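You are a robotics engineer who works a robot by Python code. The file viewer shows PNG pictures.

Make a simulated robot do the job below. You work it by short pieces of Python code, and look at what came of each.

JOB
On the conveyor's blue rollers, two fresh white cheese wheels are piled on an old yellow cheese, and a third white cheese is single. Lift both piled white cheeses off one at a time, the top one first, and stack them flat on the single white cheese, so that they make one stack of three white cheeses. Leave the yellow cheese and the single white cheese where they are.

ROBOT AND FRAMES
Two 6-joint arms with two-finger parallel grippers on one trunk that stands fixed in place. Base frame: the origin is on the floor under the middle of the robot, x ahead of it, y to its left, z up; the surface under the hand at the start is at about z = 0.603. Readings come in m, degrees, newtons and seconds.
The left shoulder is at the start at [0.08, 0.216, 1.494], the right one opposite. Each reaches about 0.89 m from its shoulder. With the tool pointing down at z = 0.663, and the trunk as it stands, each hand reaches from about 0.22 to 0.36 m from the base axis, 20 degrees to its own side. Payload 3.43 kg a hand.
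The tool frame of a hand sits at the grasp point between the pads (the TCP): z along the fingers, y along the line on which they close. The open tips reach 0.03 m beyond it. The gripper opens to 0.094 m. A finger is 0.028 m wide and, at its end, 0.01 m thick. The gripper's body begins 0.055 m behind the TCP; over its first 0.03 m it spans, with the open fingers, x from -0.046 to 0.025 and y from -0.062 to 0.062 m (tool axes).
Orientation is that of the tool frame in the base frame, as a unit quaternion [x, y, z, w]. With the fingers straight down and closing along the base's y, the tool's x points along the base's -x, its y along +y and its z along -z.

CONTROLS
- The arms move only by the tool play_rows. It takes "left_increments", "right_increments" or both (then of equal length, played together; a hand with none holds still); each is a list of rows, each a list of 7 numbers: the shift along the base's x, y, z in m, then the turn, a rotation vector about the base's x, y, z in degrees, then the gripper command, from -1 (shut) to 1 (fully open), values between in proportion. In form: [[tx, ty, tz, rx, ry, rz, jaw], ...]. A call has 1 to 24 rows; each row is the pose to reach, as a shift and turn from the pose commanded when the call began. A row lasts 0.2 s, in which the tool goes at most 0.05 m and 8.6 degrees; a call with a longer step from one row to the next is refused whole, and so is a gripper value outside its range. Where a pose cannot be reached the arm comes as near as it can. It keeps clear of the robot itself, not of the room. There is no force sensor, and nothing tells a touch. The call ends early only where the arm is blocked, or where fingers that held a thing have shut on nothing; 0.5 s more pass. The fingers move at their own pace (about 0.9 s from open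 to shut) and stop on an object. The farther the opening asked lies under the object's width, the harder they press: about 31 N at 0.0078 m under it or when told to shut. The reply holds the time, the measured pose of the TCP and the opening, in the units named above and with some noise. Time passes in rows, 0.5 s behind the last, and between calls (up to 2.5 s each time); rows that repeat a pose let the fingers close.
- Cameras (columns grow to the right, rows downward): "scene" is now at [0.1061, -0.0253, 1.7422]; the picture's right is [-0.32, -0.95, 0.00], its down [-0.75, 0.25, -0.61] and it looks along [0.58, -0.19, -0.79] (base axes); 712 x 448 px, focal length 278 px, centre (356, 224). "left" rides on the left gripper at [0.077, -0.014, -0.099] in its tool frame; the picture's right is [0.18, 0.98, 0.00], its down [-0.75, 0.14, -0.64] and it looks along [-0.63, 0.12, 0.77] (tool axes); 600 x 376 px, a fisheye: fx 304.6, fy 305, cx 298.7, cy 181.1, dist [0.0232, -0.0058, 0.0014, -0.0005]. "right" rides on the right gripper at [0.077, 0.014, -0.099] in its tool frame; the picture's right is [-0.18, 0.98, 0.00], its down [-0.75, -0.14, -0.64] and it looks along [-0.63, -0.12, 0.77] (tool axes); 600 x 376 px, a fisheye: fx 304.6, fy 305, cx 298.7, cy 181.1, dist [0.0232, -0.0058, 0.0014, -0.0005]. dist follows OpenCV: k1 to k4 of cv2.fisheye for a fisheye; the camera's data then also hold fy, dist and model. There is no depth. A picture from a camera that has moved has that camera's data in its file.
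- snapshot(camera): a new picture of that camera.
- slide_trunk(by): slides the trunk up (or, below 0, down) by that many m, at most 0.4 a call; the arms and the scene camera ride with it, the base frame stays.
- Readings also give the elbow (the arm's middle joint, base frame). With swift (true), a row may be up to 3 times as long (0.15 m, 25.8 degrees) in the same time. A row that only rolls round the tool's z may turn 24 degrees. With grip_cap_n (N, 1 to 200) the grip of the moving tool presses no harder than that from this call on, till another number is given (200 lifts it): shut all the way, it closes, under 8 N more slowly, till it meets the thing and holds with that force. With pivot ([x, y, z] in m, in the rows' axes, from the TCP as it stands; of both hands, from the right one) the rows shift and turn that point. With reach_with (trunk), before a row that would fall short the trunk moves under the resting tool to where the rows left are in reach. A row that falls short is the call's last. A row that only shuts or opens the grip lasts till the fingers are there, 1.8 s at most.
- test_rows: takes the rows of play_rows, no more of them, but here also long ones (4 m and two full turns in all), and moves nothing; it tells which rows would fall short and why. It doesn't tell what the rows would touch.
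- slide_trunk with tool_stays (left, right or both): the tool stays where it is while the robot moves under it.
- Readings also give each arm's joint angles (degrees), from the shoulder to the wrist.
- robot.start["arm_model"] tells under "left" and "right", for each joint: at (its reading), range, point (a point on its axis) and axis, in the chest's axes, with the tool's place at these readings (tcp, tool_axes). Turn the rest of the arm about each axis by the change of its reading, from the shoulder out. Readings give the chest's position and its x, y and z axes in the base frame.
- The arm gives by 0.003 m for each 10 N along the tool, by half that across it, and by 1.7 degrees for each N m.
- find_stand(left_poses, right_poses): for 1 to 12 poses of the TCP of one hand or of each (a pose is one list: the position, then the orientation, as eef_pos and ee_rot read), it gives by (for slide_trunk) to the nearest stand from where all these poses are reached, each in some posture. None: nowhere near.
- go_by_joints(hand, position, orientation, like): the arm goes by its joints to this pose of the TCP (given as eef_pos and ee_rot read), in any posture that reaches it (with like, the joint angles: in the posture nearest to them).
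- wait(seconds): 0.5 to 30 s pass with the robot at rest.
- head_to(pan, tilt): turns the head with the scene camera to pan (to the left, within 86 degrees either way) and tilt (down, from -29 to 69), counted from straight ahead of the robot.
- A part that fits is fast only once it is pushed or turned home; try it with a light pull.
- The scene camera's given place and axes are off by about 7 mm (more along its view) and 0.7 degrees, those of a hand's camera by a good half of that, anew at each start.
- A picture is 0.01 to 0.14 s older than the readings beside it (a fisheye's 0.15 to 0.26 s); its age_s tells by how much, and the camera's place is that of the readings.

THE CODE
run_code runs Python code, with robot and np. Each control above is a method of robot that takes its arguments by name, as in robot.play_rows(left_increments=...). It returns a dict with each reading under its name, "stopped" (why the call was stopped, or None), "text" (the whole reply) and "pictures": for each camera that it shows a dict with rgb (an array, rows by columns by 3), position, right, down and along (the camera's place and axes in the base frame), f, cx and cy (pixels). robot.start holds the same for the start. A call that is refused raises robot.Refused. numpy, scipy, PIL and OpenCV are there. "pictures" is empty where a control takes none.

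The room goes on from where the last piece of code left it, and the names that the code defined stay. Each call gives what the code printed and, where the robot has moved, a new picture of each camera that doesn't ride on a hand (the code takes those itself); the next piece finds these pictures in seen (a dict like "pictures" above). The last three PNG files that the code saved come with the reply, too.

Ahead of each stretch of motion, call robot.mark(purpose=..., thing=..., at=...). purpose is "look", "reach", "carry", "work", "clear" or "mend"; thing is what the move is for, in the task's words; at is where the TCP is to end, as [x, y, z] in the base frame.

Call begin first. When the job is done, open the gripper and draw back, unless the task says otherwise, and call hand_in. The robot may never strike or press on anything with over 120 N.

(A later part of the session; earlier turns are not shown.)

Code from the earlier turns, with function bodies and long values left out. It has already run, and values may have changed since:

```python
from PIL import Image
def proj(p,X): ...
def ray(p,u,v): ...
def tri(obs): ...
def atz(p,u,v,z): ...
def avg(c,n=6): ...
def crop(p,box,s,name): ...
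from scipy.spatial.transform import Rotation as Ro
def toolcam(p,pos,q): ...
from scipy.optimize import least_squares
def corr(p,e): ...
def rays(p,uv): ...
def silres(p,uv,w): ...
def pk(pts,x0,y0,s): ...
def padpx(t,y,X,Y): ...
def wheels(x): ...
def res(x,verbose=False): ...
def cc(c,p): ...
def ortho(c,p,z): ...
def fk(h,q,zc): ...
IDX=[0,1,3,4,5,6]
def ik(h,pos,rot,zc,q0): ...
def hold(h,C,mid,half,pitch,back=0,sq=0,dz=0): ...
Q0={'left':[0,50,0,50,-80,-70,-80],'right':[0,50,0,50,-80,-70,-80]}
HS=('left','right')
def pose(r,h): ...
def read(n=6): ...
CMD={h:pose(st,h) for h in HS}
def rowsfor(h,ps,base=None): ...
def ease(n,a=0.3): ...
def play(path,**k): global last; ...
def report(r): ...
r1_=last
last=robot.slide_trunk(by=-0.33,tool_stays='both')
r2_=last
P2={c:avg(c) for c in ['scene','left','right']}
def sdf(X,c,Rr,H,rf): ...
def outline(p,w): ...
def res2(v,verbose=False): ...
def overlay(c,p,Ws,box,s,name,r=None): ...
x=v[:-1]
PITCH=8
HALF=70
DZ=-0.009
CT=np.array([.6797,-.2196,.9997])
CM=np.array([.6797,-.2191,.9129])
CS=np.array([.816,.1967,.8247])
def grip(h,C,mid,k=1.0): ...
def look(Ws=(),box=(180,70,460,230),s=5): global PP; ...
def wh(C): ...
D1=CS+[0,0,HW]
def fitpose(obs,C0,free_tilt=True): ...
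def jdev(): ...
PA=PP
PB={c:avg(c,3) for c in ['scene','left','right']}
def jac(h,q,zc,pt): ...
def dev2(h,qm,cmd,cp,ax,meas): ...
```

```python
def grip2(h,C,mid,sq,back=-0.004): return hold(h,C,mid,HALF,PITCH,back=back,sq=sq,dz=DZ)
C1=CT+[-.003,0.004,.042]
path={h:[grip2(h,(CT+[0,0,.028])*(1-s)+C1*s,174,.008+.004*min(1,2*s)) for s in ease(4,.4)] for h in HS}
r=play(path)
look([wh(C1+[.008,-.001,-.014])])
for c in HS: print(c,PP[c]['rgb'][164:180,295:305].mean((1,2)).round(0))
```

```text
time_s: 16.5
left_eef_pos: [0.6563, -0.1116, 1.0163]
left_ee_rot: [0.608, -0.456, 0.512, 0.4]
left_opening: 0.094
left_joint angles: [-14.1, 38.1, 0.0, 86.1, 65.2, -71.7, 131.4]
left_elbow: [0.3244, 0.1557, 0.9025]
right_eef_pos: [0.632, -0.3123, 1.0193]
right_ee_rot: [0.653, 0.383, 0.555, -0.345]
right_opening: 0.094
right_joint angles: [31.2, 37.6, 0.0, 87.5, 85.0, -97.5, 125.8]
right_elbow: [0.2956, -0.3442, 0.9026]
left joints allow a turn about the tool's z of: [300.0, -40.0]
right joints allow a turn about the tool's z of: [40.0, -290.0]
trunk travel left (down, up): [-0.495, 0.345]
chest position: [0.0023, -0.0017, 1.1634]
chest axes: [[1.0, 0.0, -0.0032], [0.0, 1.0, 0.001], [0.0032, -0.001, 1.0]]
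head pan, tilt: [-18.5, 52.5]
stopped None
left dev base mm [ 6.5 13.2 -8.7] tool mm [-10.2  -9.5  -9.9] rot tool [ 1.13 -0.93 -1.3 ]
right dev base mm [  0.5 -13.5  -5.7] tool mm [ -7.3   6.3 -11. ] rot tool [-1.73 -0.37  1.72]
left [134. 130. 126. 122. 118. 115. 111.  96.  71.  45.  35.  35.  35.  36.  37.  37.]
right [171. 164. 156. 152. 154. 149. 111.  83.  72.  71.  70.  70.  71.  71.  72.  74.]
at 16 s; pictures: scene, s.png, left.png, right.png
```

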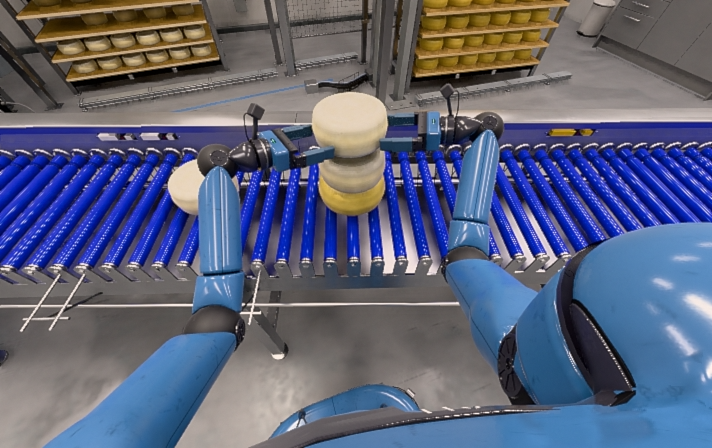

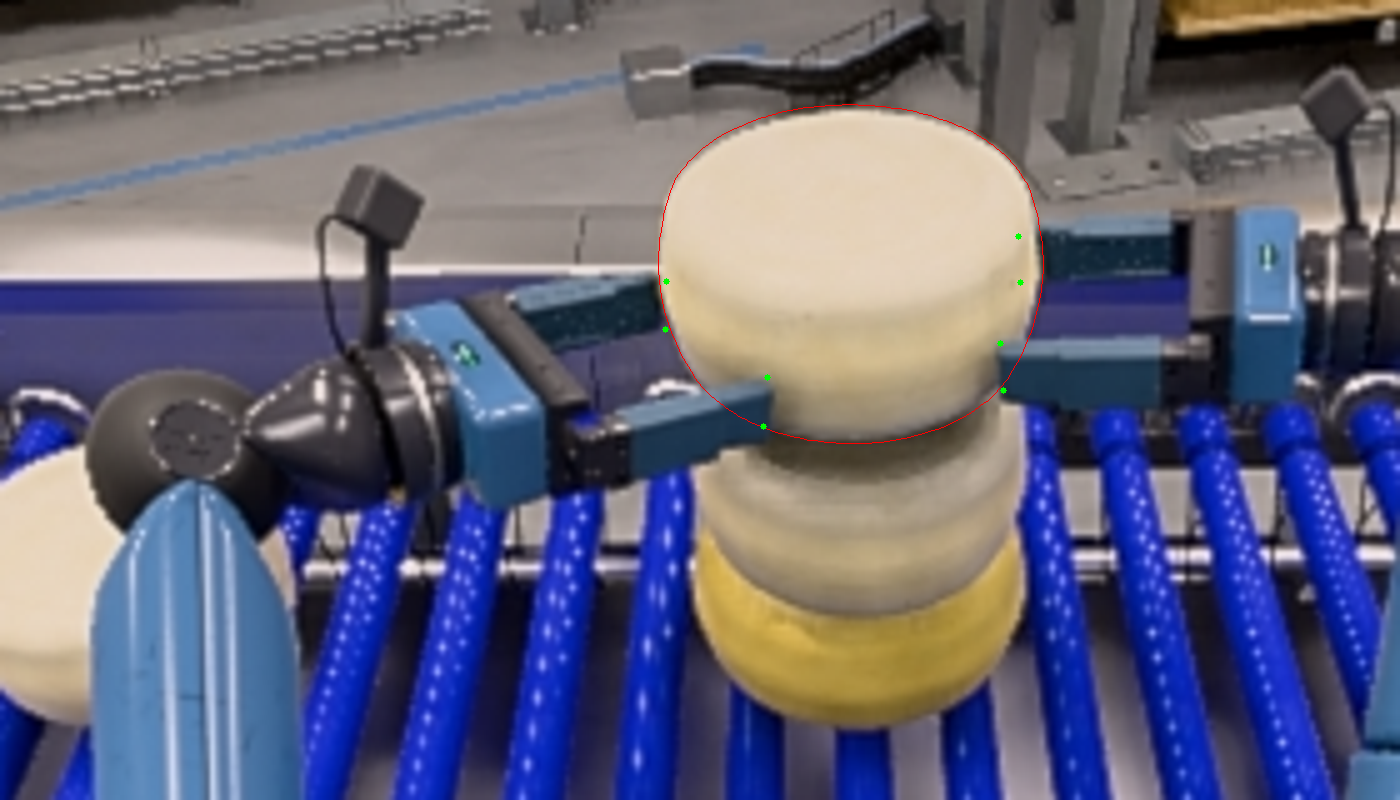

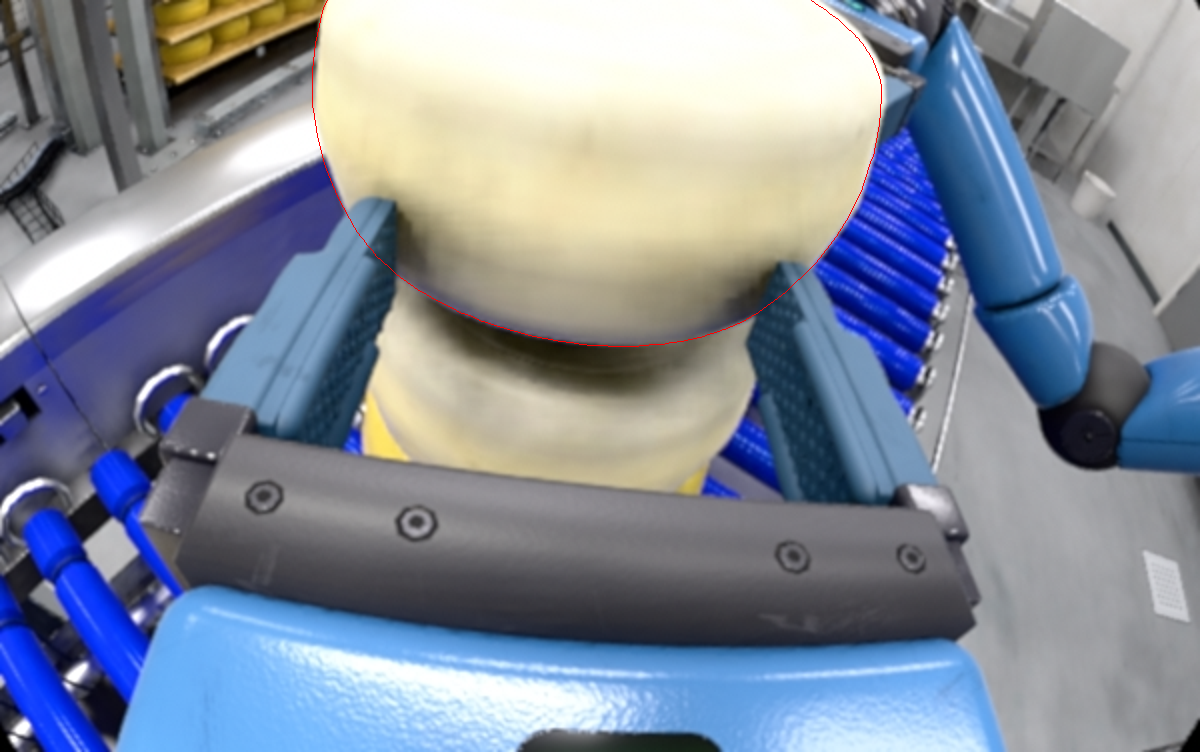

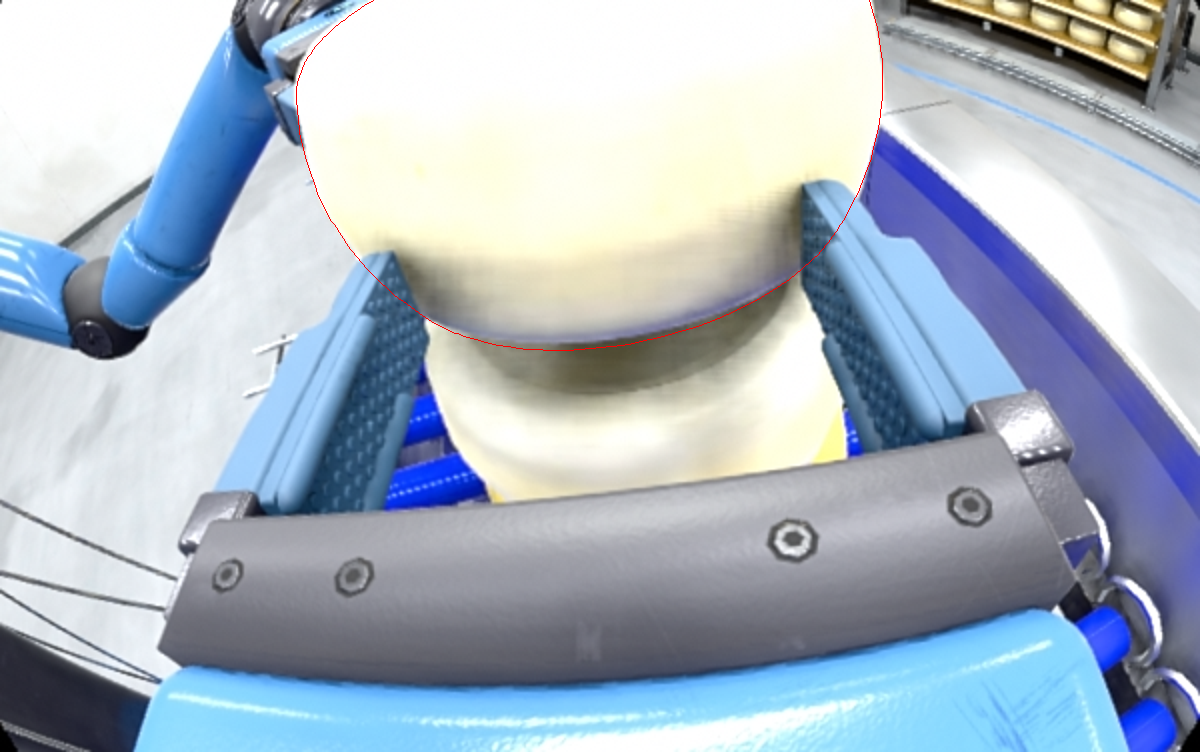

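```python
BODY=np.array([[a,b,c] for a in(-.046,.025) for b in np.linspace(-.065,.065,5) for c in(-.055,-.085,-.11)]+[[-.014,b,c] for b in(-.057,.057) for c in(.03,0,-.05)])
def clear(h,q,zc,Ws):
    p,r,pts=fk(h,q,zc)
    seg=np.vstack([np.linspace(pts[3],pts[4],6),np.linspace(pts[4],pts[5],20),np.linspace(pts[5],p+r.apply([0,0,-.1]),10)])
    return min(min((sdf(seg,np.array(w[:3]),*w[3:])-.043).min(),sdf(p+r.apply(BODY),np.array(w[:3]),*w[3:]).min()) for w in Ws)
WY=wheels(x)['y']
for pit in (8,20,25,30,35):
  for mid in (181,183):
    for zc in (1.03,1.07):
        out=[]
        for h in HS:
            pp=pit if h=='right' else 8
            q,e=ik(h,*hold(h,D1,mid,70,pp,dz=-.004),zc,Q0[h])
            qc,ec=ik(h,*hold(h,D1+[-.008,0,.018],mid,70,pp,back=-.004,sq=.012,dz=DZ),zc,Q0[h])
            out.append(f"{h} elbow {q[3]:.0f}/{qc[3]:.0f} e {e:.4f} clear {clear(h,q,zc,[wh(CM),WY]):.3f} ez {fk(h,q,zc)[2][3][2]:.3f}")
        print(pit,mid,zc,*out,sep=' | ')
```

```text
8 | 181 | 1.03 | left elbow 12/31 e 0.0035 clear 0.386 ez 0.976 | right elbow 47/50 e 0.0000 clear -0.024 ez 0.876
8 | 181 | 1.07 | left elbow 12/22 e 0.0085 clear 0.384 ez 0.996 | right elbow 43/46 e 0.0000 clear -0.024 ez 0.908
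8 | 183 | 1.03 | left elbow 27/40 e 0.0000 clear 0.384 ez 0.932 | right elbow 41/45 e 0.0000 clear -0.029 ez 0.892
8 | 183 | 1.07 | left elbow 12/34 e 0.0010 clear 0.384 ez 0.995 | right elbow 36/41 e 0.0000 clear -0.029 ez 0.928
20 | 181 | 1.03 | left elbow 12/31 e 0.0035 clear 0.386 ez 0.976 | right elbow 48/50 e 0.0000 clear -0.009 ez 0.899
20 | 181 | 1.07 | left elbow 12/22 e 0.0085 clear 0.384 ez 0.996 | right elbow 45/48 e 0.0000 clear -0.005 ez 0.926
20 | 183 | 1.03 | left elbow 27/40 e 0.0000 clear 0.384 ez 0.932 | right elbow 42/45 e 0.0000 clear -0.013 ez 0.915
20 | 183 | 1.07 | left elbow 12/34 e 0.0010 clear 0.384 ez 0.995 | right elbow 39/43 e 0.0000 clear -0.008 ez 0.943
25 | 181 | 1.03 | left elbow 12/31 e 0.0035 clear 0.386 ez 0.976 | right elbow 46/49 e 0.0000 clear 0.003 ez 0.913
25 | 181 | 1.07 | left elbow 12/22 e 0.0085 clear 0.384 ez 0.996 | right elbow 44/47 e 0.0000 clear 0.006 ez 0.937
25 | 183 | 1.03 | left elbow 27/40 e 0.0000 clear 0.384 ez 0.932 | right elbow 41/44 e 0.0000 clear -0.001 ez 0.929
25 | 183 | 1.07 | left elbow 12/34 e 0.0010 clear 0.384 ez 0.995 | right elbow 38/42 e 0.0000 clear 0.003 ez 0.955
30 | 181 | 1.03 | left elbow 12/31 e 0.0035 clear 0.386 ez 0.976 | right elbow 44/46 e 0.0000 clear 0.015 ez 0.929
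30 | 181 | 1.07 | left elbow 12/22 e 0.0085 clear 0.384 ez 0.996 | right elbow 43/45 e 0.0000 clear 0.018 ez 0.952
30 | 183 | 1.03 | left elbow 27/40 e 0.0000 clear 0.384 ez 0.932 | right elbow 38/41 e 0.0000 clear 0.012 ez 0.946
30 | 183 | 1.07 | left elbow 12/34 e 0.0010 clear 0.384 ez 0.995 | right elbow 37/40 e 0.0000 clear 0.017 ez 0.969
35 | 181 | 1.03 | left elbow 12/31 e 0.0035 clear 0.386 ez 0.976 | right elbow 41/43 e 0.0000 clear 0.028 ez 0.948
35 | 181 | 1.07 | left elbow 12/22 e 0.0085 clear 0.384 ez 0.996 | right elbow 40/43 e 0.0000 clear 0.033 ez 0.969
35 | 183 | 1.03 | left elbow 27/40 e 0.0000 clear 0.384 ez 0.932 | right elbow 34/37 e 0.0000 clear 0.027 ez 0.966
35 | 183 | 1.07 | left elbow 12/34 e 0.0010 clear 0.384 ez 0.995 | right elbow 34/37 e 0.0000 clear 0.033 ez 0.988
at 16 s; pictures: none, as the robot has not moved
```

```python
def g3(h,C,mid,pr,sq=.012,back=-.004,pl=8): return hold(h,C,mid,HALF,pr if h=='right' else pl,back=back,sq=sq,dz=DZ)
C2=C1+[.008,.03,0]
path={h:[g3(h,C1*(1-s)+C2*s,174+.7*s,8+24*s) for s in ease(8,.35)] for h in HS}
r=play(path)
look([wh(C2+[.008,-.001,-.014])])
for c in HS: print(c,PP[c]['rgb'][164:180,295:305].mean((1,2)).round(0))
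```

```text
time_s: 18.6
left_eef_pos: [0.66, -0.082, 1.019]
left_ee_rot: [0.612, -0.451, 0.517, 0.394]
left_opening: 0.0941
left_joint angles: [-11.1, 37.6, 0.0, 87.2, 66.1, -73.3, 131.4]
left_elbow: [0.3262, 0.1658, 0.9001]
right_eef_pos: [0.6404, -0.2823, 1.037]
right_ee_rot: [0.751, 0.456, 0.409, -0.247]
right_opening: 0.0941
right_joint angles: [24.5, 45.9, 0.0, 91.8, 64.7, -111.9, 133.4]
right_elbow: [0.3375, -0.3338, 0.9367]
left joints allow a turn about the tool's z of: [300.0, -40.0]
right joints allow a turn about the tool's z of: [40.0, -300.0]
trunk travel left (down, up): [-0.495, 0.345]
chest position: [0.0018, 0.0005, 1.1644]
chest axes: [[1.0, -0.0001, -0.0015], [0.0001, 1.0, 0.0004], [0.0015, -0.0004, 1.0]]
head pan, tilt: [-18.5, 52.5]
stopped None
left dev base mm [ 3.3 13.1 -6. ] tool mm [ -7.6  -6.5 -10.9] rot tool [ 1.59 -0.92 -1.16]
right dev base mm [  0.  -12.5  -1.4] tool mm [-7.2  5.4 -8.9] rot tool [-1.94 -0.93  1.1 ]
left [177. 176. 175. 173. 171. 169. 166. 162. 157. 152. 147. 143. 137. 129. 121. 113.]
right [148. 149. 152. 155. 156. 158. 163. 166. 169. 171. 174. 178. 183. 189. 191. 192.]
at 19 s; pictures: scene, s.png, left.png, right.png
```

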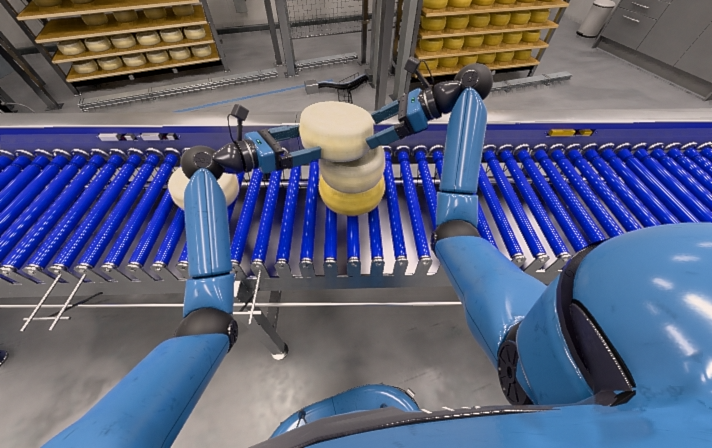

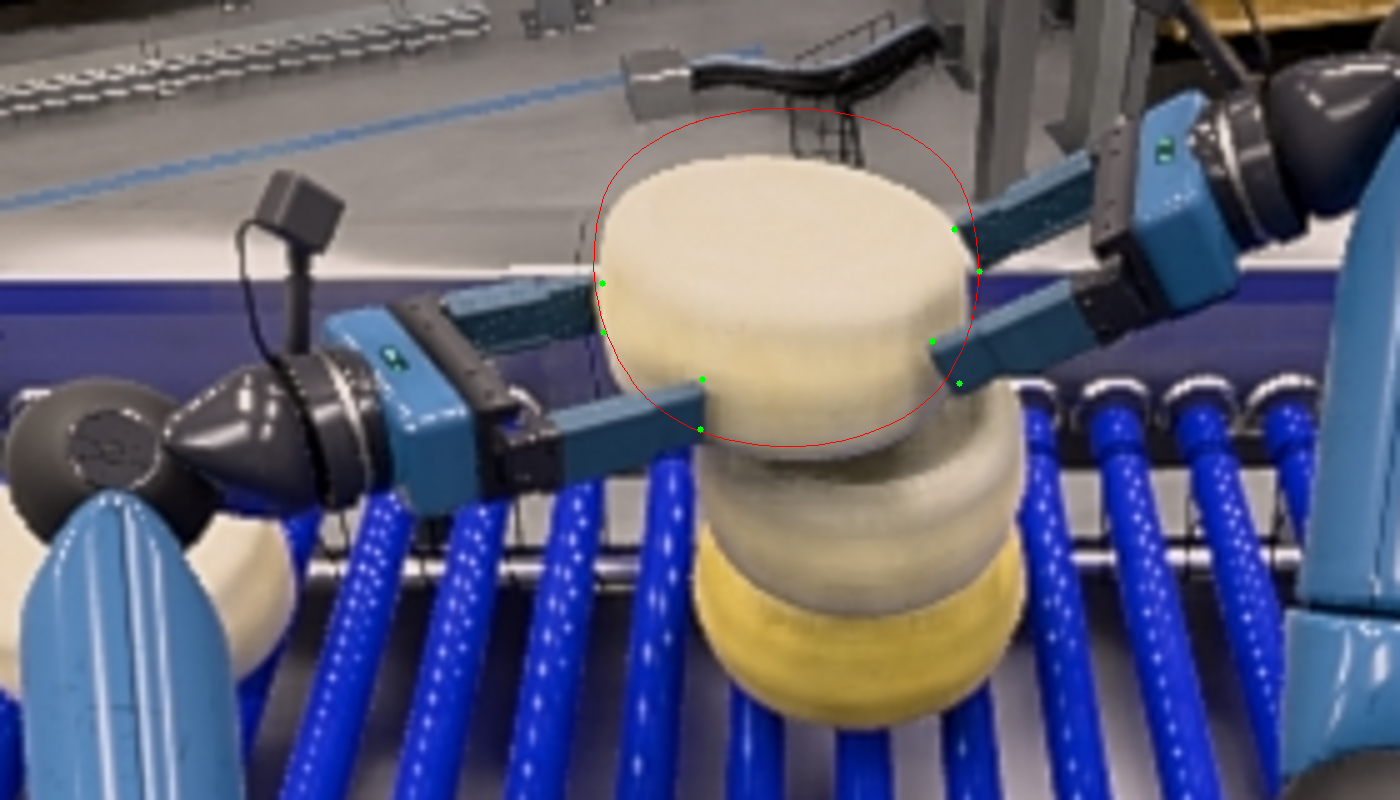

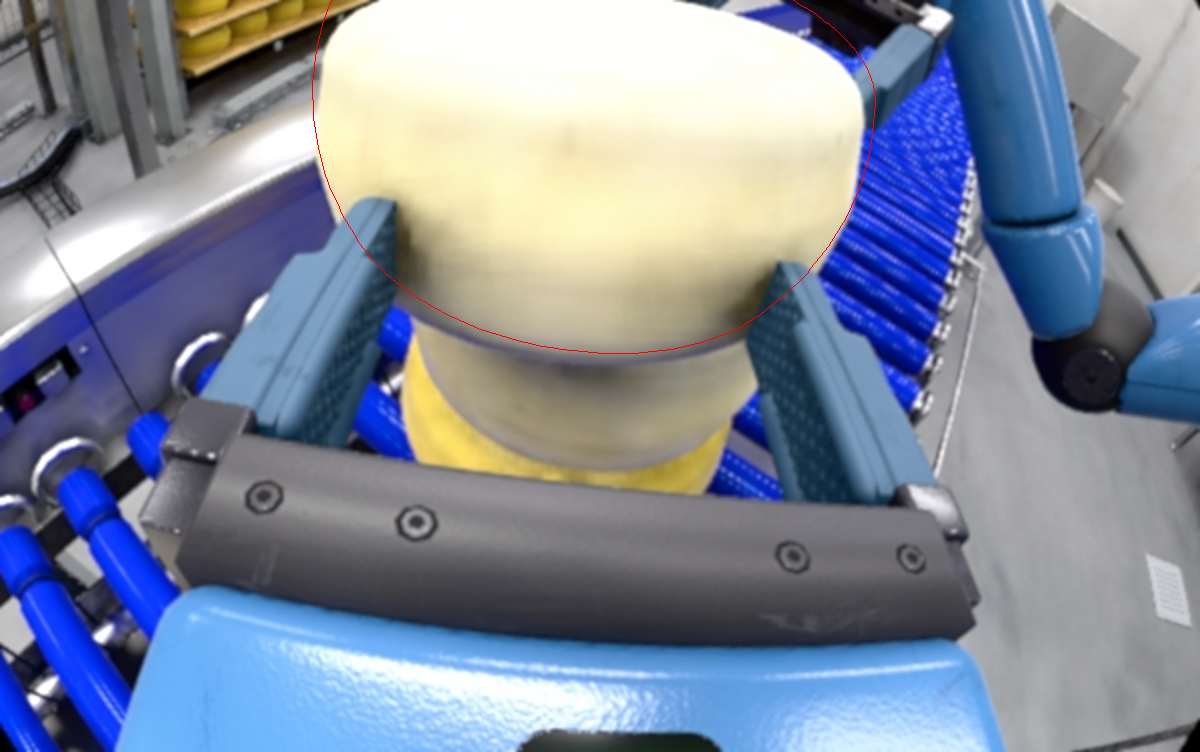

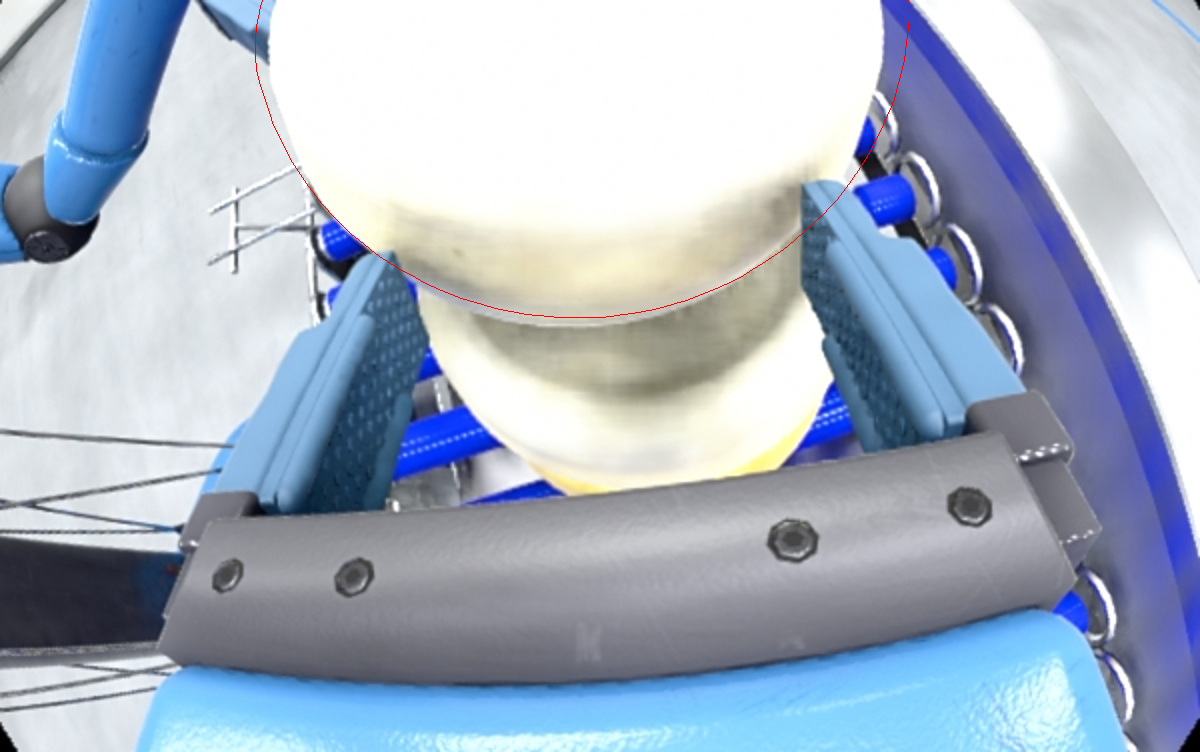

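```python
a3=fitpose([('scene',PP['scene'],pk([(597,270),(602,225),(630,188),(690,162),(760,155),(830,162),(890,182),(935,212),(967,275),(969,310),(915,425),(870,452),(810,461),(750,455),(620,380),(602,330)],180,70,5)),
('left',PP['left'],pk([(360,10),(332,35),(320,80),(317,130),(323,185),(335,220),(420,322),(480,349),(550,363),(620,365),(690,356),(735,343),(835,248),(856,195),(864,130),(858,85),(830,55),(780,28),(720,10)],0,0,2)),
('right',PP['right'],pk([(272,10),(269,60),(280,120),(305,180),(340,226),(450,302),(510,322),(580,327),(660,316),(730,291),(785,255),(858,150),(877,90),(883,30)],0,0,2))],C2+[.008,0,-.03])
r3=last
def contacts(a,poses):
    Rw=Ro.from_rotvec([a[3],a[4],0]).inv()
    for h in HS:
        p,rr=poses[h]
        for b in(-.0475,.0475):
            o=[]
            for xx in(.0135,0,-.0135):
                X=Rw.apply(p+rr.apply([xx,b,.029])-a[:3]);o.append(f"z {X[2]*1000:.1f} gap {sdf(X,np.zeros(3),.0931,.0868,.0089)*1000:.1f}")
            print(h,'far ' if (b<0)==(h=='left') else 'near',*o,sep=' | ')
contacts(np.r_[CT,0,0],{'left':(np.array([0.6552,-0.1129,0.9815]),Ro.from_quat([0.594,-0.462,0.518,0.406])),'right':(np.array([0.6299,-0.3176,0.9847]),Ro.from_quat([0.643,0.396,0.557,-0.346]))});print()
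contacts(np.r_[0.688,-0.2207,1.0132,np.radians([-.8,2.2])],{'left':(np.array([0.6585,-0.1152,1.0024]),Ro.from_quat([0.61,-0.454,0.513,0.398])),'right':(np.array([0.6366,-0.3174,1.0054]),Ro.from_quat([0.654,0.384,0.554,-0.344]))});print()
contacts(a3,{h:pose(last,h) for h in HS})
crop(PP['right'],(370,60,490,180),8,'right.png');crop(PP['left'],(140,70,260,190),8,'left.png');crop(P2['left'],(400,0,480,50),12,'s.png')
```

```text
centre [ 0.6911 -0.1841  1.0147] tilt [9.6 8.4] rms 1.18
left | far  | z -8.9 gap 0.6 | z -22.2 gap 4.6 | z -35.6 gap 10.8
left | near | z -8.5 gap -1.7 | z -21.9 gap 2.3 | z -35.3 gap 8.5
right | near | z -5.5 gap -0.1 | z -18.9 gap 3.5 | z -32.3 gap 9.2
right | far  | z -5.9 gap -0.8 | z -19.2 gap 2.8 | z -32.6 gap 8.6

left | far  | z -0.8 gap -0.9 | z -14.1 gap 2.3 | z -27.4 gap 7.6
left | near | z -2.8 gap -1.3 | z -16.1 gap 1.9 | z -29.4 gap 7.3
right | near | z -1.3 gap -1.1 | z -14.7 gap 1.5 | z -28.1 gap 6.3
right | far  | z -1.1 gap -1.0 | z -14.5 gap 1.6 | z -27.9 gap 6.4

left | far  | z 1.1 gap -3.1 | z -12.3 gap -2.2 | z -25.7 gap 0.9
left | near | z -6.2 gap -2.1 | z -19.6 gap -1.1 | z -33.1 gap 2.1
right | near | z 13.9 gap 0.5 | z 3.5 gap 5.3 | z -7.0 gap 11.7
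right | far  | z 33.7 gap 1.5 | z 23.2 gap 6.2 | z 12.7 gap 12.3
at 19 s; pictures: right.png, left.png, s.png
```

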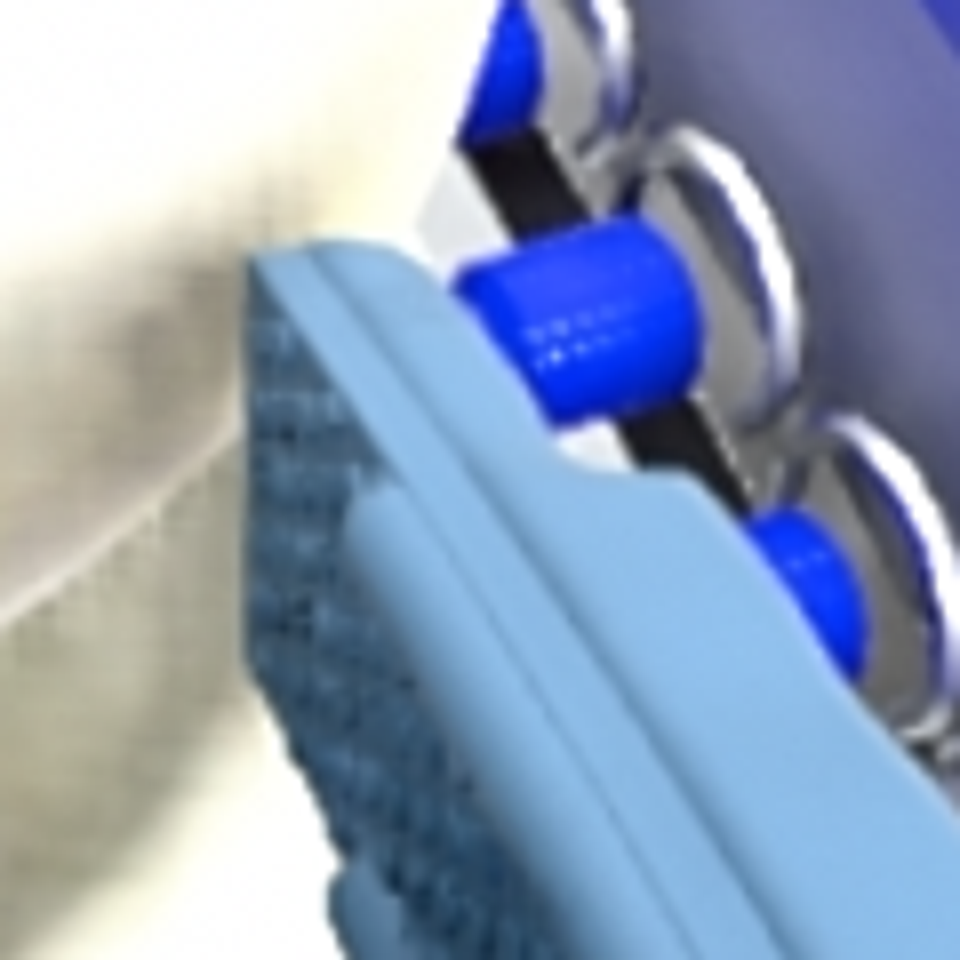

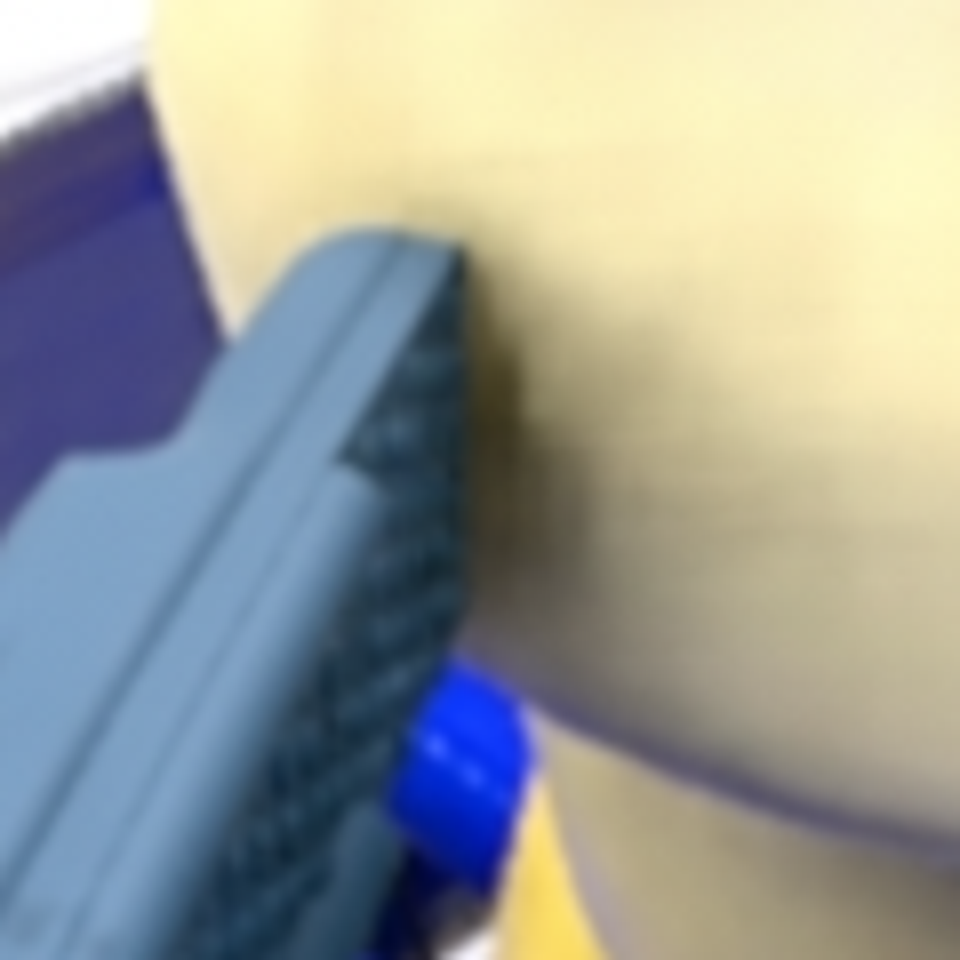

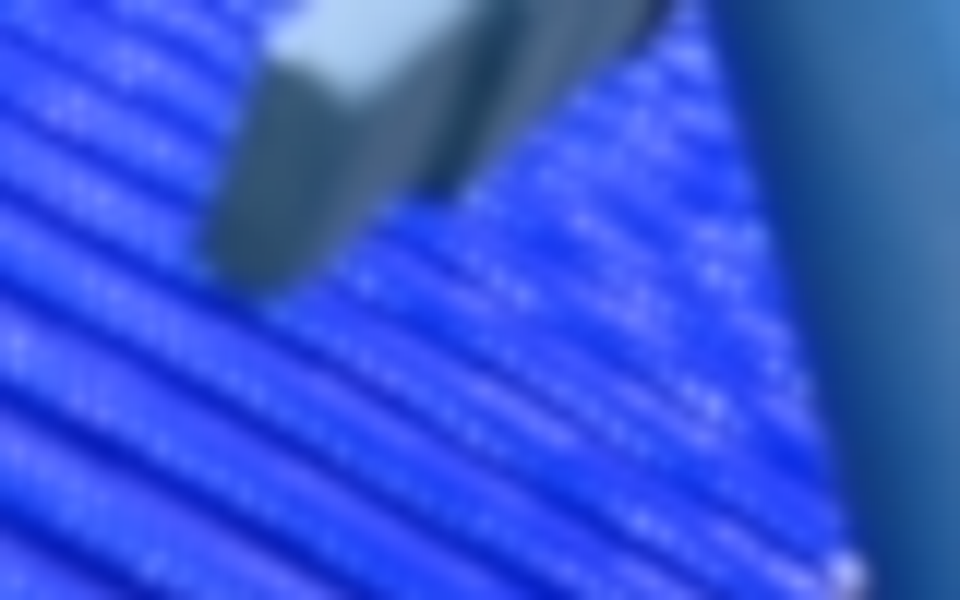

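```python
Rt=Ro.from_rotvec([a3[3],a3[4],0]);n=Rt.apply([0,0,1]);dl=np.r_[n[:2]/np.linalg.norm(n[:2]),0]
piv=a3[:3]+Rt.apply(dl*0.075+[0,0,-.0434]);cflat=piv+Rt.inv().apply(a3[:3]-piv);print(piv,cflat)
shift=np.r_[CM[:2]-cflat[:2],0]+[0,-.002,0];B=dict(CMD);CP=np.array([.012,0,.03])
def mendpose(h,s):
    sr=s**1.5
    Rs=Ro.from_rotvec(-sr*np.array([a3[3],a3[4],0]));p,r=B[h]
    con=piv+Rs.apply(p+r.apply(CP)-piv)+shift*min(1,s*1.08)+[0,0,-.004*sr];r2=Rs*r
    if h=='right': r2=r2*Ro.from_rotvec([0,np.radians(14*sr),0])
    return con-r2.apply(CP),r2
for h in HS:
    q=last[h+'_joint angles']
    for s in (0,.2,.4,.7,1):
        p,r=mendpose(h,s);q,e=ik(h,p,r,1.1635,q);print(h,s,p.round(3),np.degrees(np.arcsin(-r.apply([0,0,1])[2])).round(1),q.round(0),round(e,4))
robot.mark(purpose='mend',thing='top white cheese of the pile',at=mendpose('right',1)[0].round(4).tolist())
r=play({h:[mendpose(h,.35*s) for s in ease(4,.4)] for h in HS})
look([wh(CM),WY])
```

```text
[ 0.733  -0.2318  0.9559] [ 0.6835 -0.1755  0.9993]
left 0 [ 0.657 -0.095  1.025] 8.0 [-12.  39.   0.  86.  67. -73. 130.] 0.0
left 0.2 [ 0.655 -0.104  1.022] 7.0 [-13.  38.   0.  85.  68. -71. 129.] 0.0
left 0.4 [ 0.653 -0.112  1.015] 5.1 [-14.  37.   0.  85.  69. -69. 126.] 0.0
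left 0.7 [ 0.649 -0.124  1.002] 1.3 [-15.  35.   0.  83.  73. -64. 119.] 0.0
left 1 [ 0.645 -0.132  0.985] -3.4 [-16.  33.   0.  81.  80. -60. 110.] 0.0
right 0 [ 0.64  -0.27   1.038] 32.0 [  23.   46.    0.   91.   66. -112.  133.] 0.0
right 0.2 [ 0.638 -0.279  1.037] 31.2 [  25.   46.    0.   91.   67. -111.  131.] 0.0
right 0.4 [ 0.636 -0.286  1.033] 29.7 [  26.   45.    0.   91.   68. -110.  129.] 0.0
right 0.7 [ 0.631 -0.297  1.027] 26.6 [  28.   42.    0.   92.   70. -108.  124.] 0.0
right 1 [ 0.626 -0.304  1.018] 22.6 [  29.   40.    0.   93.   73. -105.  118.] 0.0
time_s: 19.8
left_eef_pos: [0.6572, -0.0947, 1.0117]
left_ee_rot: [0.597, -0.443, 0.541, 0.393]
left_opening: 0.094
left_joint angles: [-12.9, 35.8, 0.0, 87.1, 67.1, -68.7, 128.3]
left_elbow: [0.3166, 0.1625, 0.8917]
right_eef_pos: [0.6352, -0.2913, 1.038]
right_ee_rot: [0.735, 0.462, 0.436, -0.237]
right_opening: 0.094
right_joint angles: [26.3, 44.4, 0.0, 93.1, 66.4, -110.1, 130.5]
right_elbow: [0.3298, -0.3362, 0.9321]
left joints allow a turn about the tool's z of: [290.0, -40.0]
right joints allow a turn about the tool's z of: [40.0, -300.0]
trunk travel left (down, up): [-0.495, 0.345]
chest position: [0.0024, 0.0007, 1.1639]
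chest axes: [[1.0, 0.0004, -0.0008], [-0.0004, 1.0, -0.0011], [0.0008, 0.0011, 1.0]]
head pan, tilt: [-18.5, 52.5]
stopped None
left dev base mm [ 3.9 15.4 -5.3] tool mm [ -6.8  -7.6 -13.3] rot tool [ 2.57 -0.46 -0.87]
right dev base mm [-1.2 -6.8  3.6] tool mm [-0.3  2.  -7.6] rot tool [-2.25 -0.5   0.51]
at 20 s; pictures: scene, s.png, left.png, right.png
```

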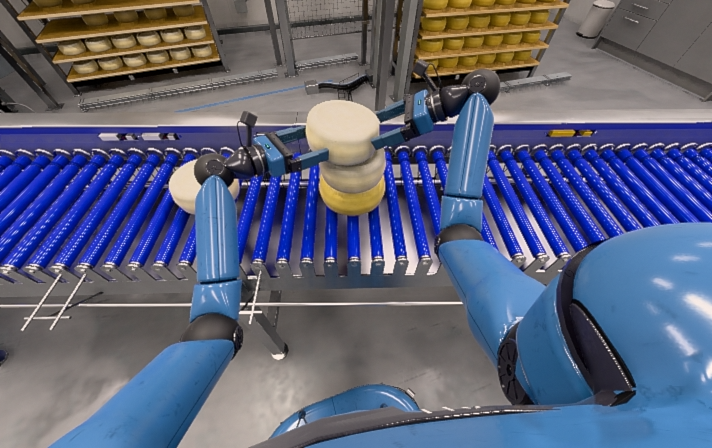

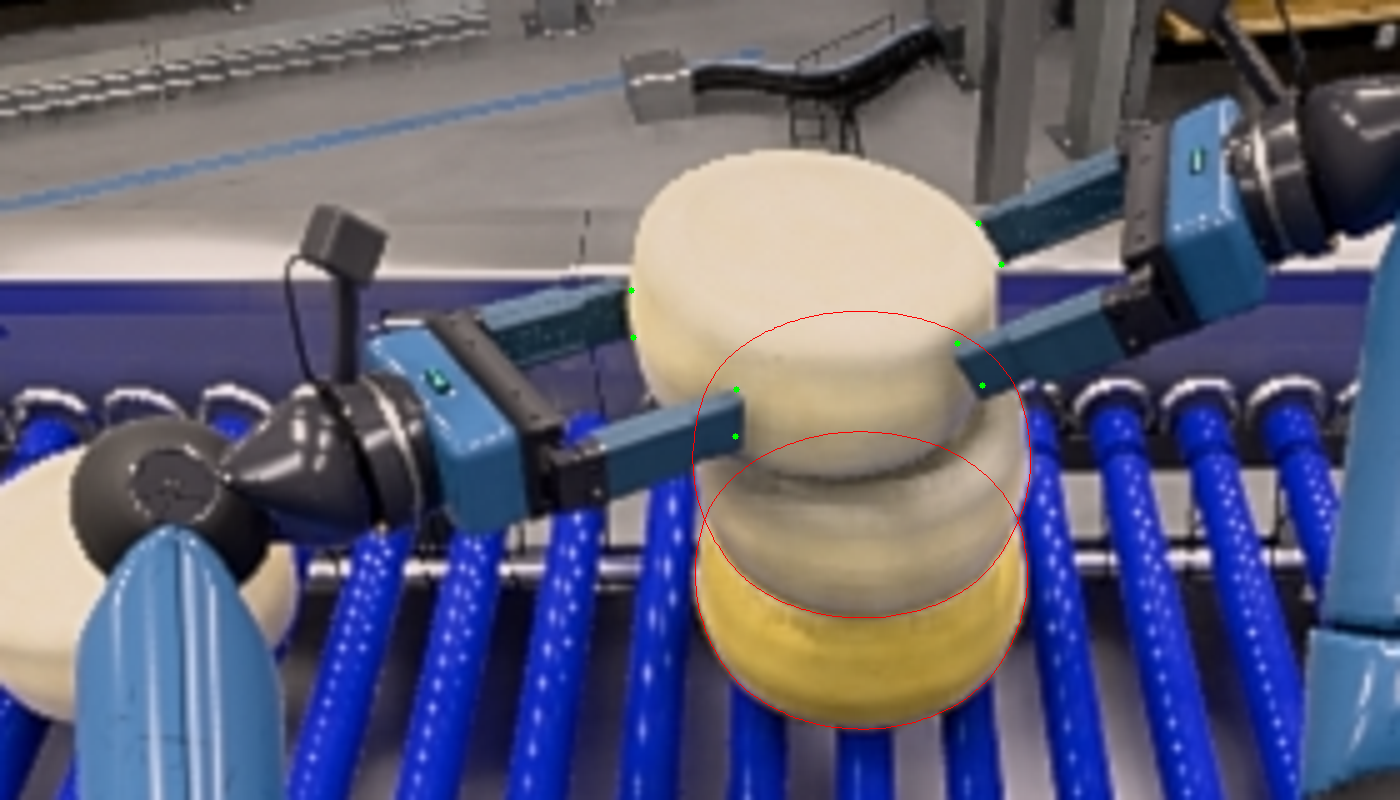

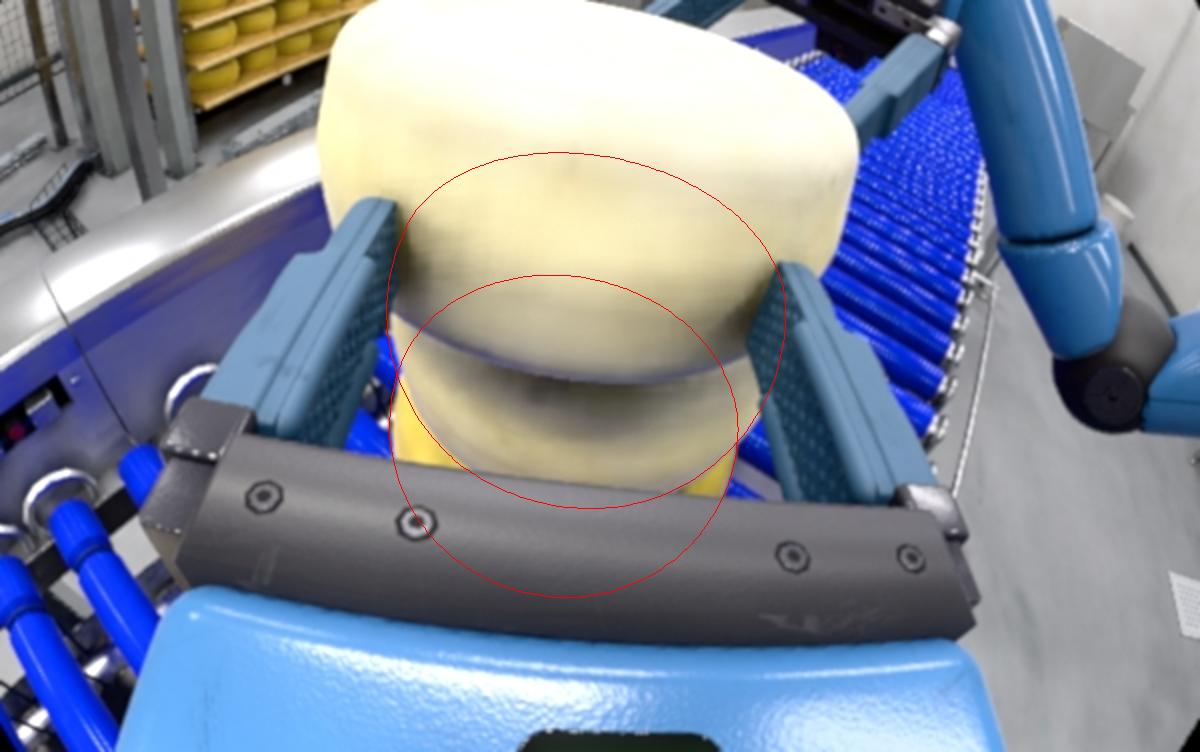

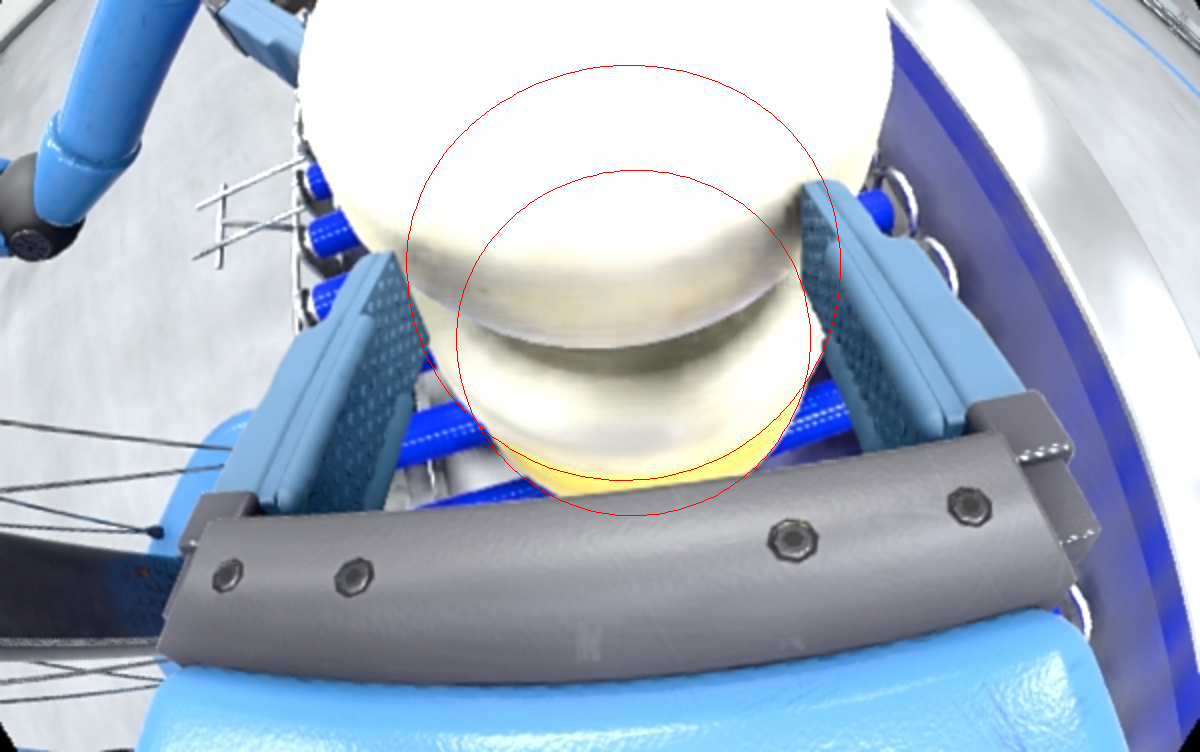

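```python
a4=fitpose([('scene',PP['scene'],pk([(631,280),(638,230),(670,187),(725,158),(790,150),(850,156),(910,175),(960,212),(996,285),(997,315),(965,420),(910,463),(830,478),(770,471),(650,398),(636,350)],180,70,5)),
('left',PP['left'],pk([(362,10),(335,42),(322,90),(317,140),(322,190),(330,225),(420,327),(480,358),(550,378),(620,384),(690,376),(735,362),(830,262),(850,205),(858,150),(845,108),(800,73),(740,42),(680,20),(620,5)],0,0,2)),
('right',PP['right'],pk([(312,10),(299,60),(300,120),(320,185),(345,228),(480,326),(540,344),(600,349),(660,341),(730,316),(780,280),(872,160),(888,100),(892,40)],0,0,2))],a3[:3])
contacts(a4,{h:pose(last,h) for h in HS})
```

```text
centre [ 0.6889 -0.1982  1.0071] tilt [ 7.5 -0.5] rms 1.42
left | far  | z 3.5 gap -0.3 | z -10.0 gap -0.2 | z -23.5 gap 2.0
left | near | z 7.0 gap -0.9 | z -6.5 gap -0.9 | z -20.0 gap 1.3
right | near | z 31.2 gap 2.5 | z 20.6 gap 5.3 | z 9.9 gap 9.7
right | far  | z 41.4 gap 1.8 | z 30.8 gap 2.5 | z 20.1 gap 7.1
at 20 s; pictures: none, as the robot has not moved
```

```python
def lerp(A,B_,s):
    ca,cb=A[0]+A[1].apply(CP),B_[0]+B_[1].apply(CP)
    r=Ro.from_rotvec((B_[1]*A[1].inv()).as_rotvec()*np.mean(s))*A[1]
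    return ca+(cb-ca)*s-r.apply(CP),r
TLf=hold('left',CT,171,70,10,sq=.007,dz=-.004);TRt=hold('right',CT,174,70,30,back=.014,dz=.002)
path={'left':[],'right':[]}
for s in ease(11,.25):
    sz=min(1,s/.6)
    path['left'].append(lerp(CMD['left'],TLf,np.array([s,s,sz])))
    sx=s**1.3;path['right'].append(lerp(CMD['right'],TRt,np.array([sx,sx,s**2])))
for h in HS:
    for p,r in [CMD[h]]+path[h]: print(h,(p+r.apply(CP)).round(4))
robot.mark(purpose='mend',thing='top white cheese of the pile',at=TRt[0].round(4).tolist())
r=play(path)
look([wh(CT),wh(CM),WY])
```

```text
left [ 0.661  -0.1402  1.026 ]
left [ 0.661  -0.1403  1.0254]
left [ 0.6612 -0.1409  1.0219]
left [ 0.6615 -0.142   1.016 ]
left [ 0.6618 -0.1431  1.0099]
left [ 0.6621 -0.1443  1.0038]
left [ 0.6625 -0.1454  0.9977]
left [ 0.6628 -0.1465  0.9957]
left [ 0.6631 -0.1476  0.9957]
left [ 0.6634 -0.1487  0.9957]
left [ 0.6636 -0.1493  0.9957]
left [ 0.6636 -0.1494  0.9957]
right [ 0.6502 -0.2556  1.0297]
right [ 0.6502 -0.2558  1.0297]
right [ 0.6498 -0.2575  1.0295]
right [ 0.6489 -0.2614  1.0286]
right [ 0.6477 -0.2663  1.0269]
right [ 0.6464 -0.2718  1.0243]
right [ 0.645  -0.2779  1.0209]
right [ 0.6435 -0.2843  1.0167]
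right [ 0.6419 -0.2911  1.0116]
right [ 0.6403 -0.2979  1.006 ]
right [ 0.6393 -0.302   1.0024]
right [ 0.6391 -0.3027  1.0017]
time_s: 22.9
left_eef_pos: [0.6581, -0.1137, 0.9913]
left_ee_rot: [0.591, -0.481, 0.506, 0.404]
left_opening: 0.094
left_joint angles: [-13.8, 38.7, 0.0, 79.7, 68.5, -72.4, 123.5]
left_elbow: [0.3303, 0.1557, 0.906]
right_eef_pos: [0.6238, -0.3321, 1.0062]
right_ee_rot: [0.734, 0.46, 0.424, -0.265]
right_opening: 0.094
right_joint angles: [30.7, 43.9, 0.0, 87.1, 69.0, -112.3, 125.4]
right_elbow: [0.3161, -0.3582, 0.9284]
left joints allow a turn about the tool's z of: [290.0, -40.0]
right joints allow a turn about the tool's z of: [40.0, -290.0]
trunk travel left (down, up): [-0.495, 0.345]
chest position: [-0.0009, 0.0001, 1.1659]
chest axes: [[1.0, 0.0002, 0.0002], [-0.0002, 1.0, -0.0015], [-0.0002, 0.0015, 1.0]]
head pan, tilt: [-18.5, 52.5]
stopped None
left dev base mm [0.5 4.7 2.2] tool mm [ 1.4 -1.4 -4.8] rot tool [1.24 0.71 0.33]
right dev base mm [-1.3 -0.6 -0.1] tool mm [-0.7 -0.9 -0.9] rot tool [ 0.07 -0.01 -0.11]
at 23 s; pictures: scene, s.png, left.png, right.png
```

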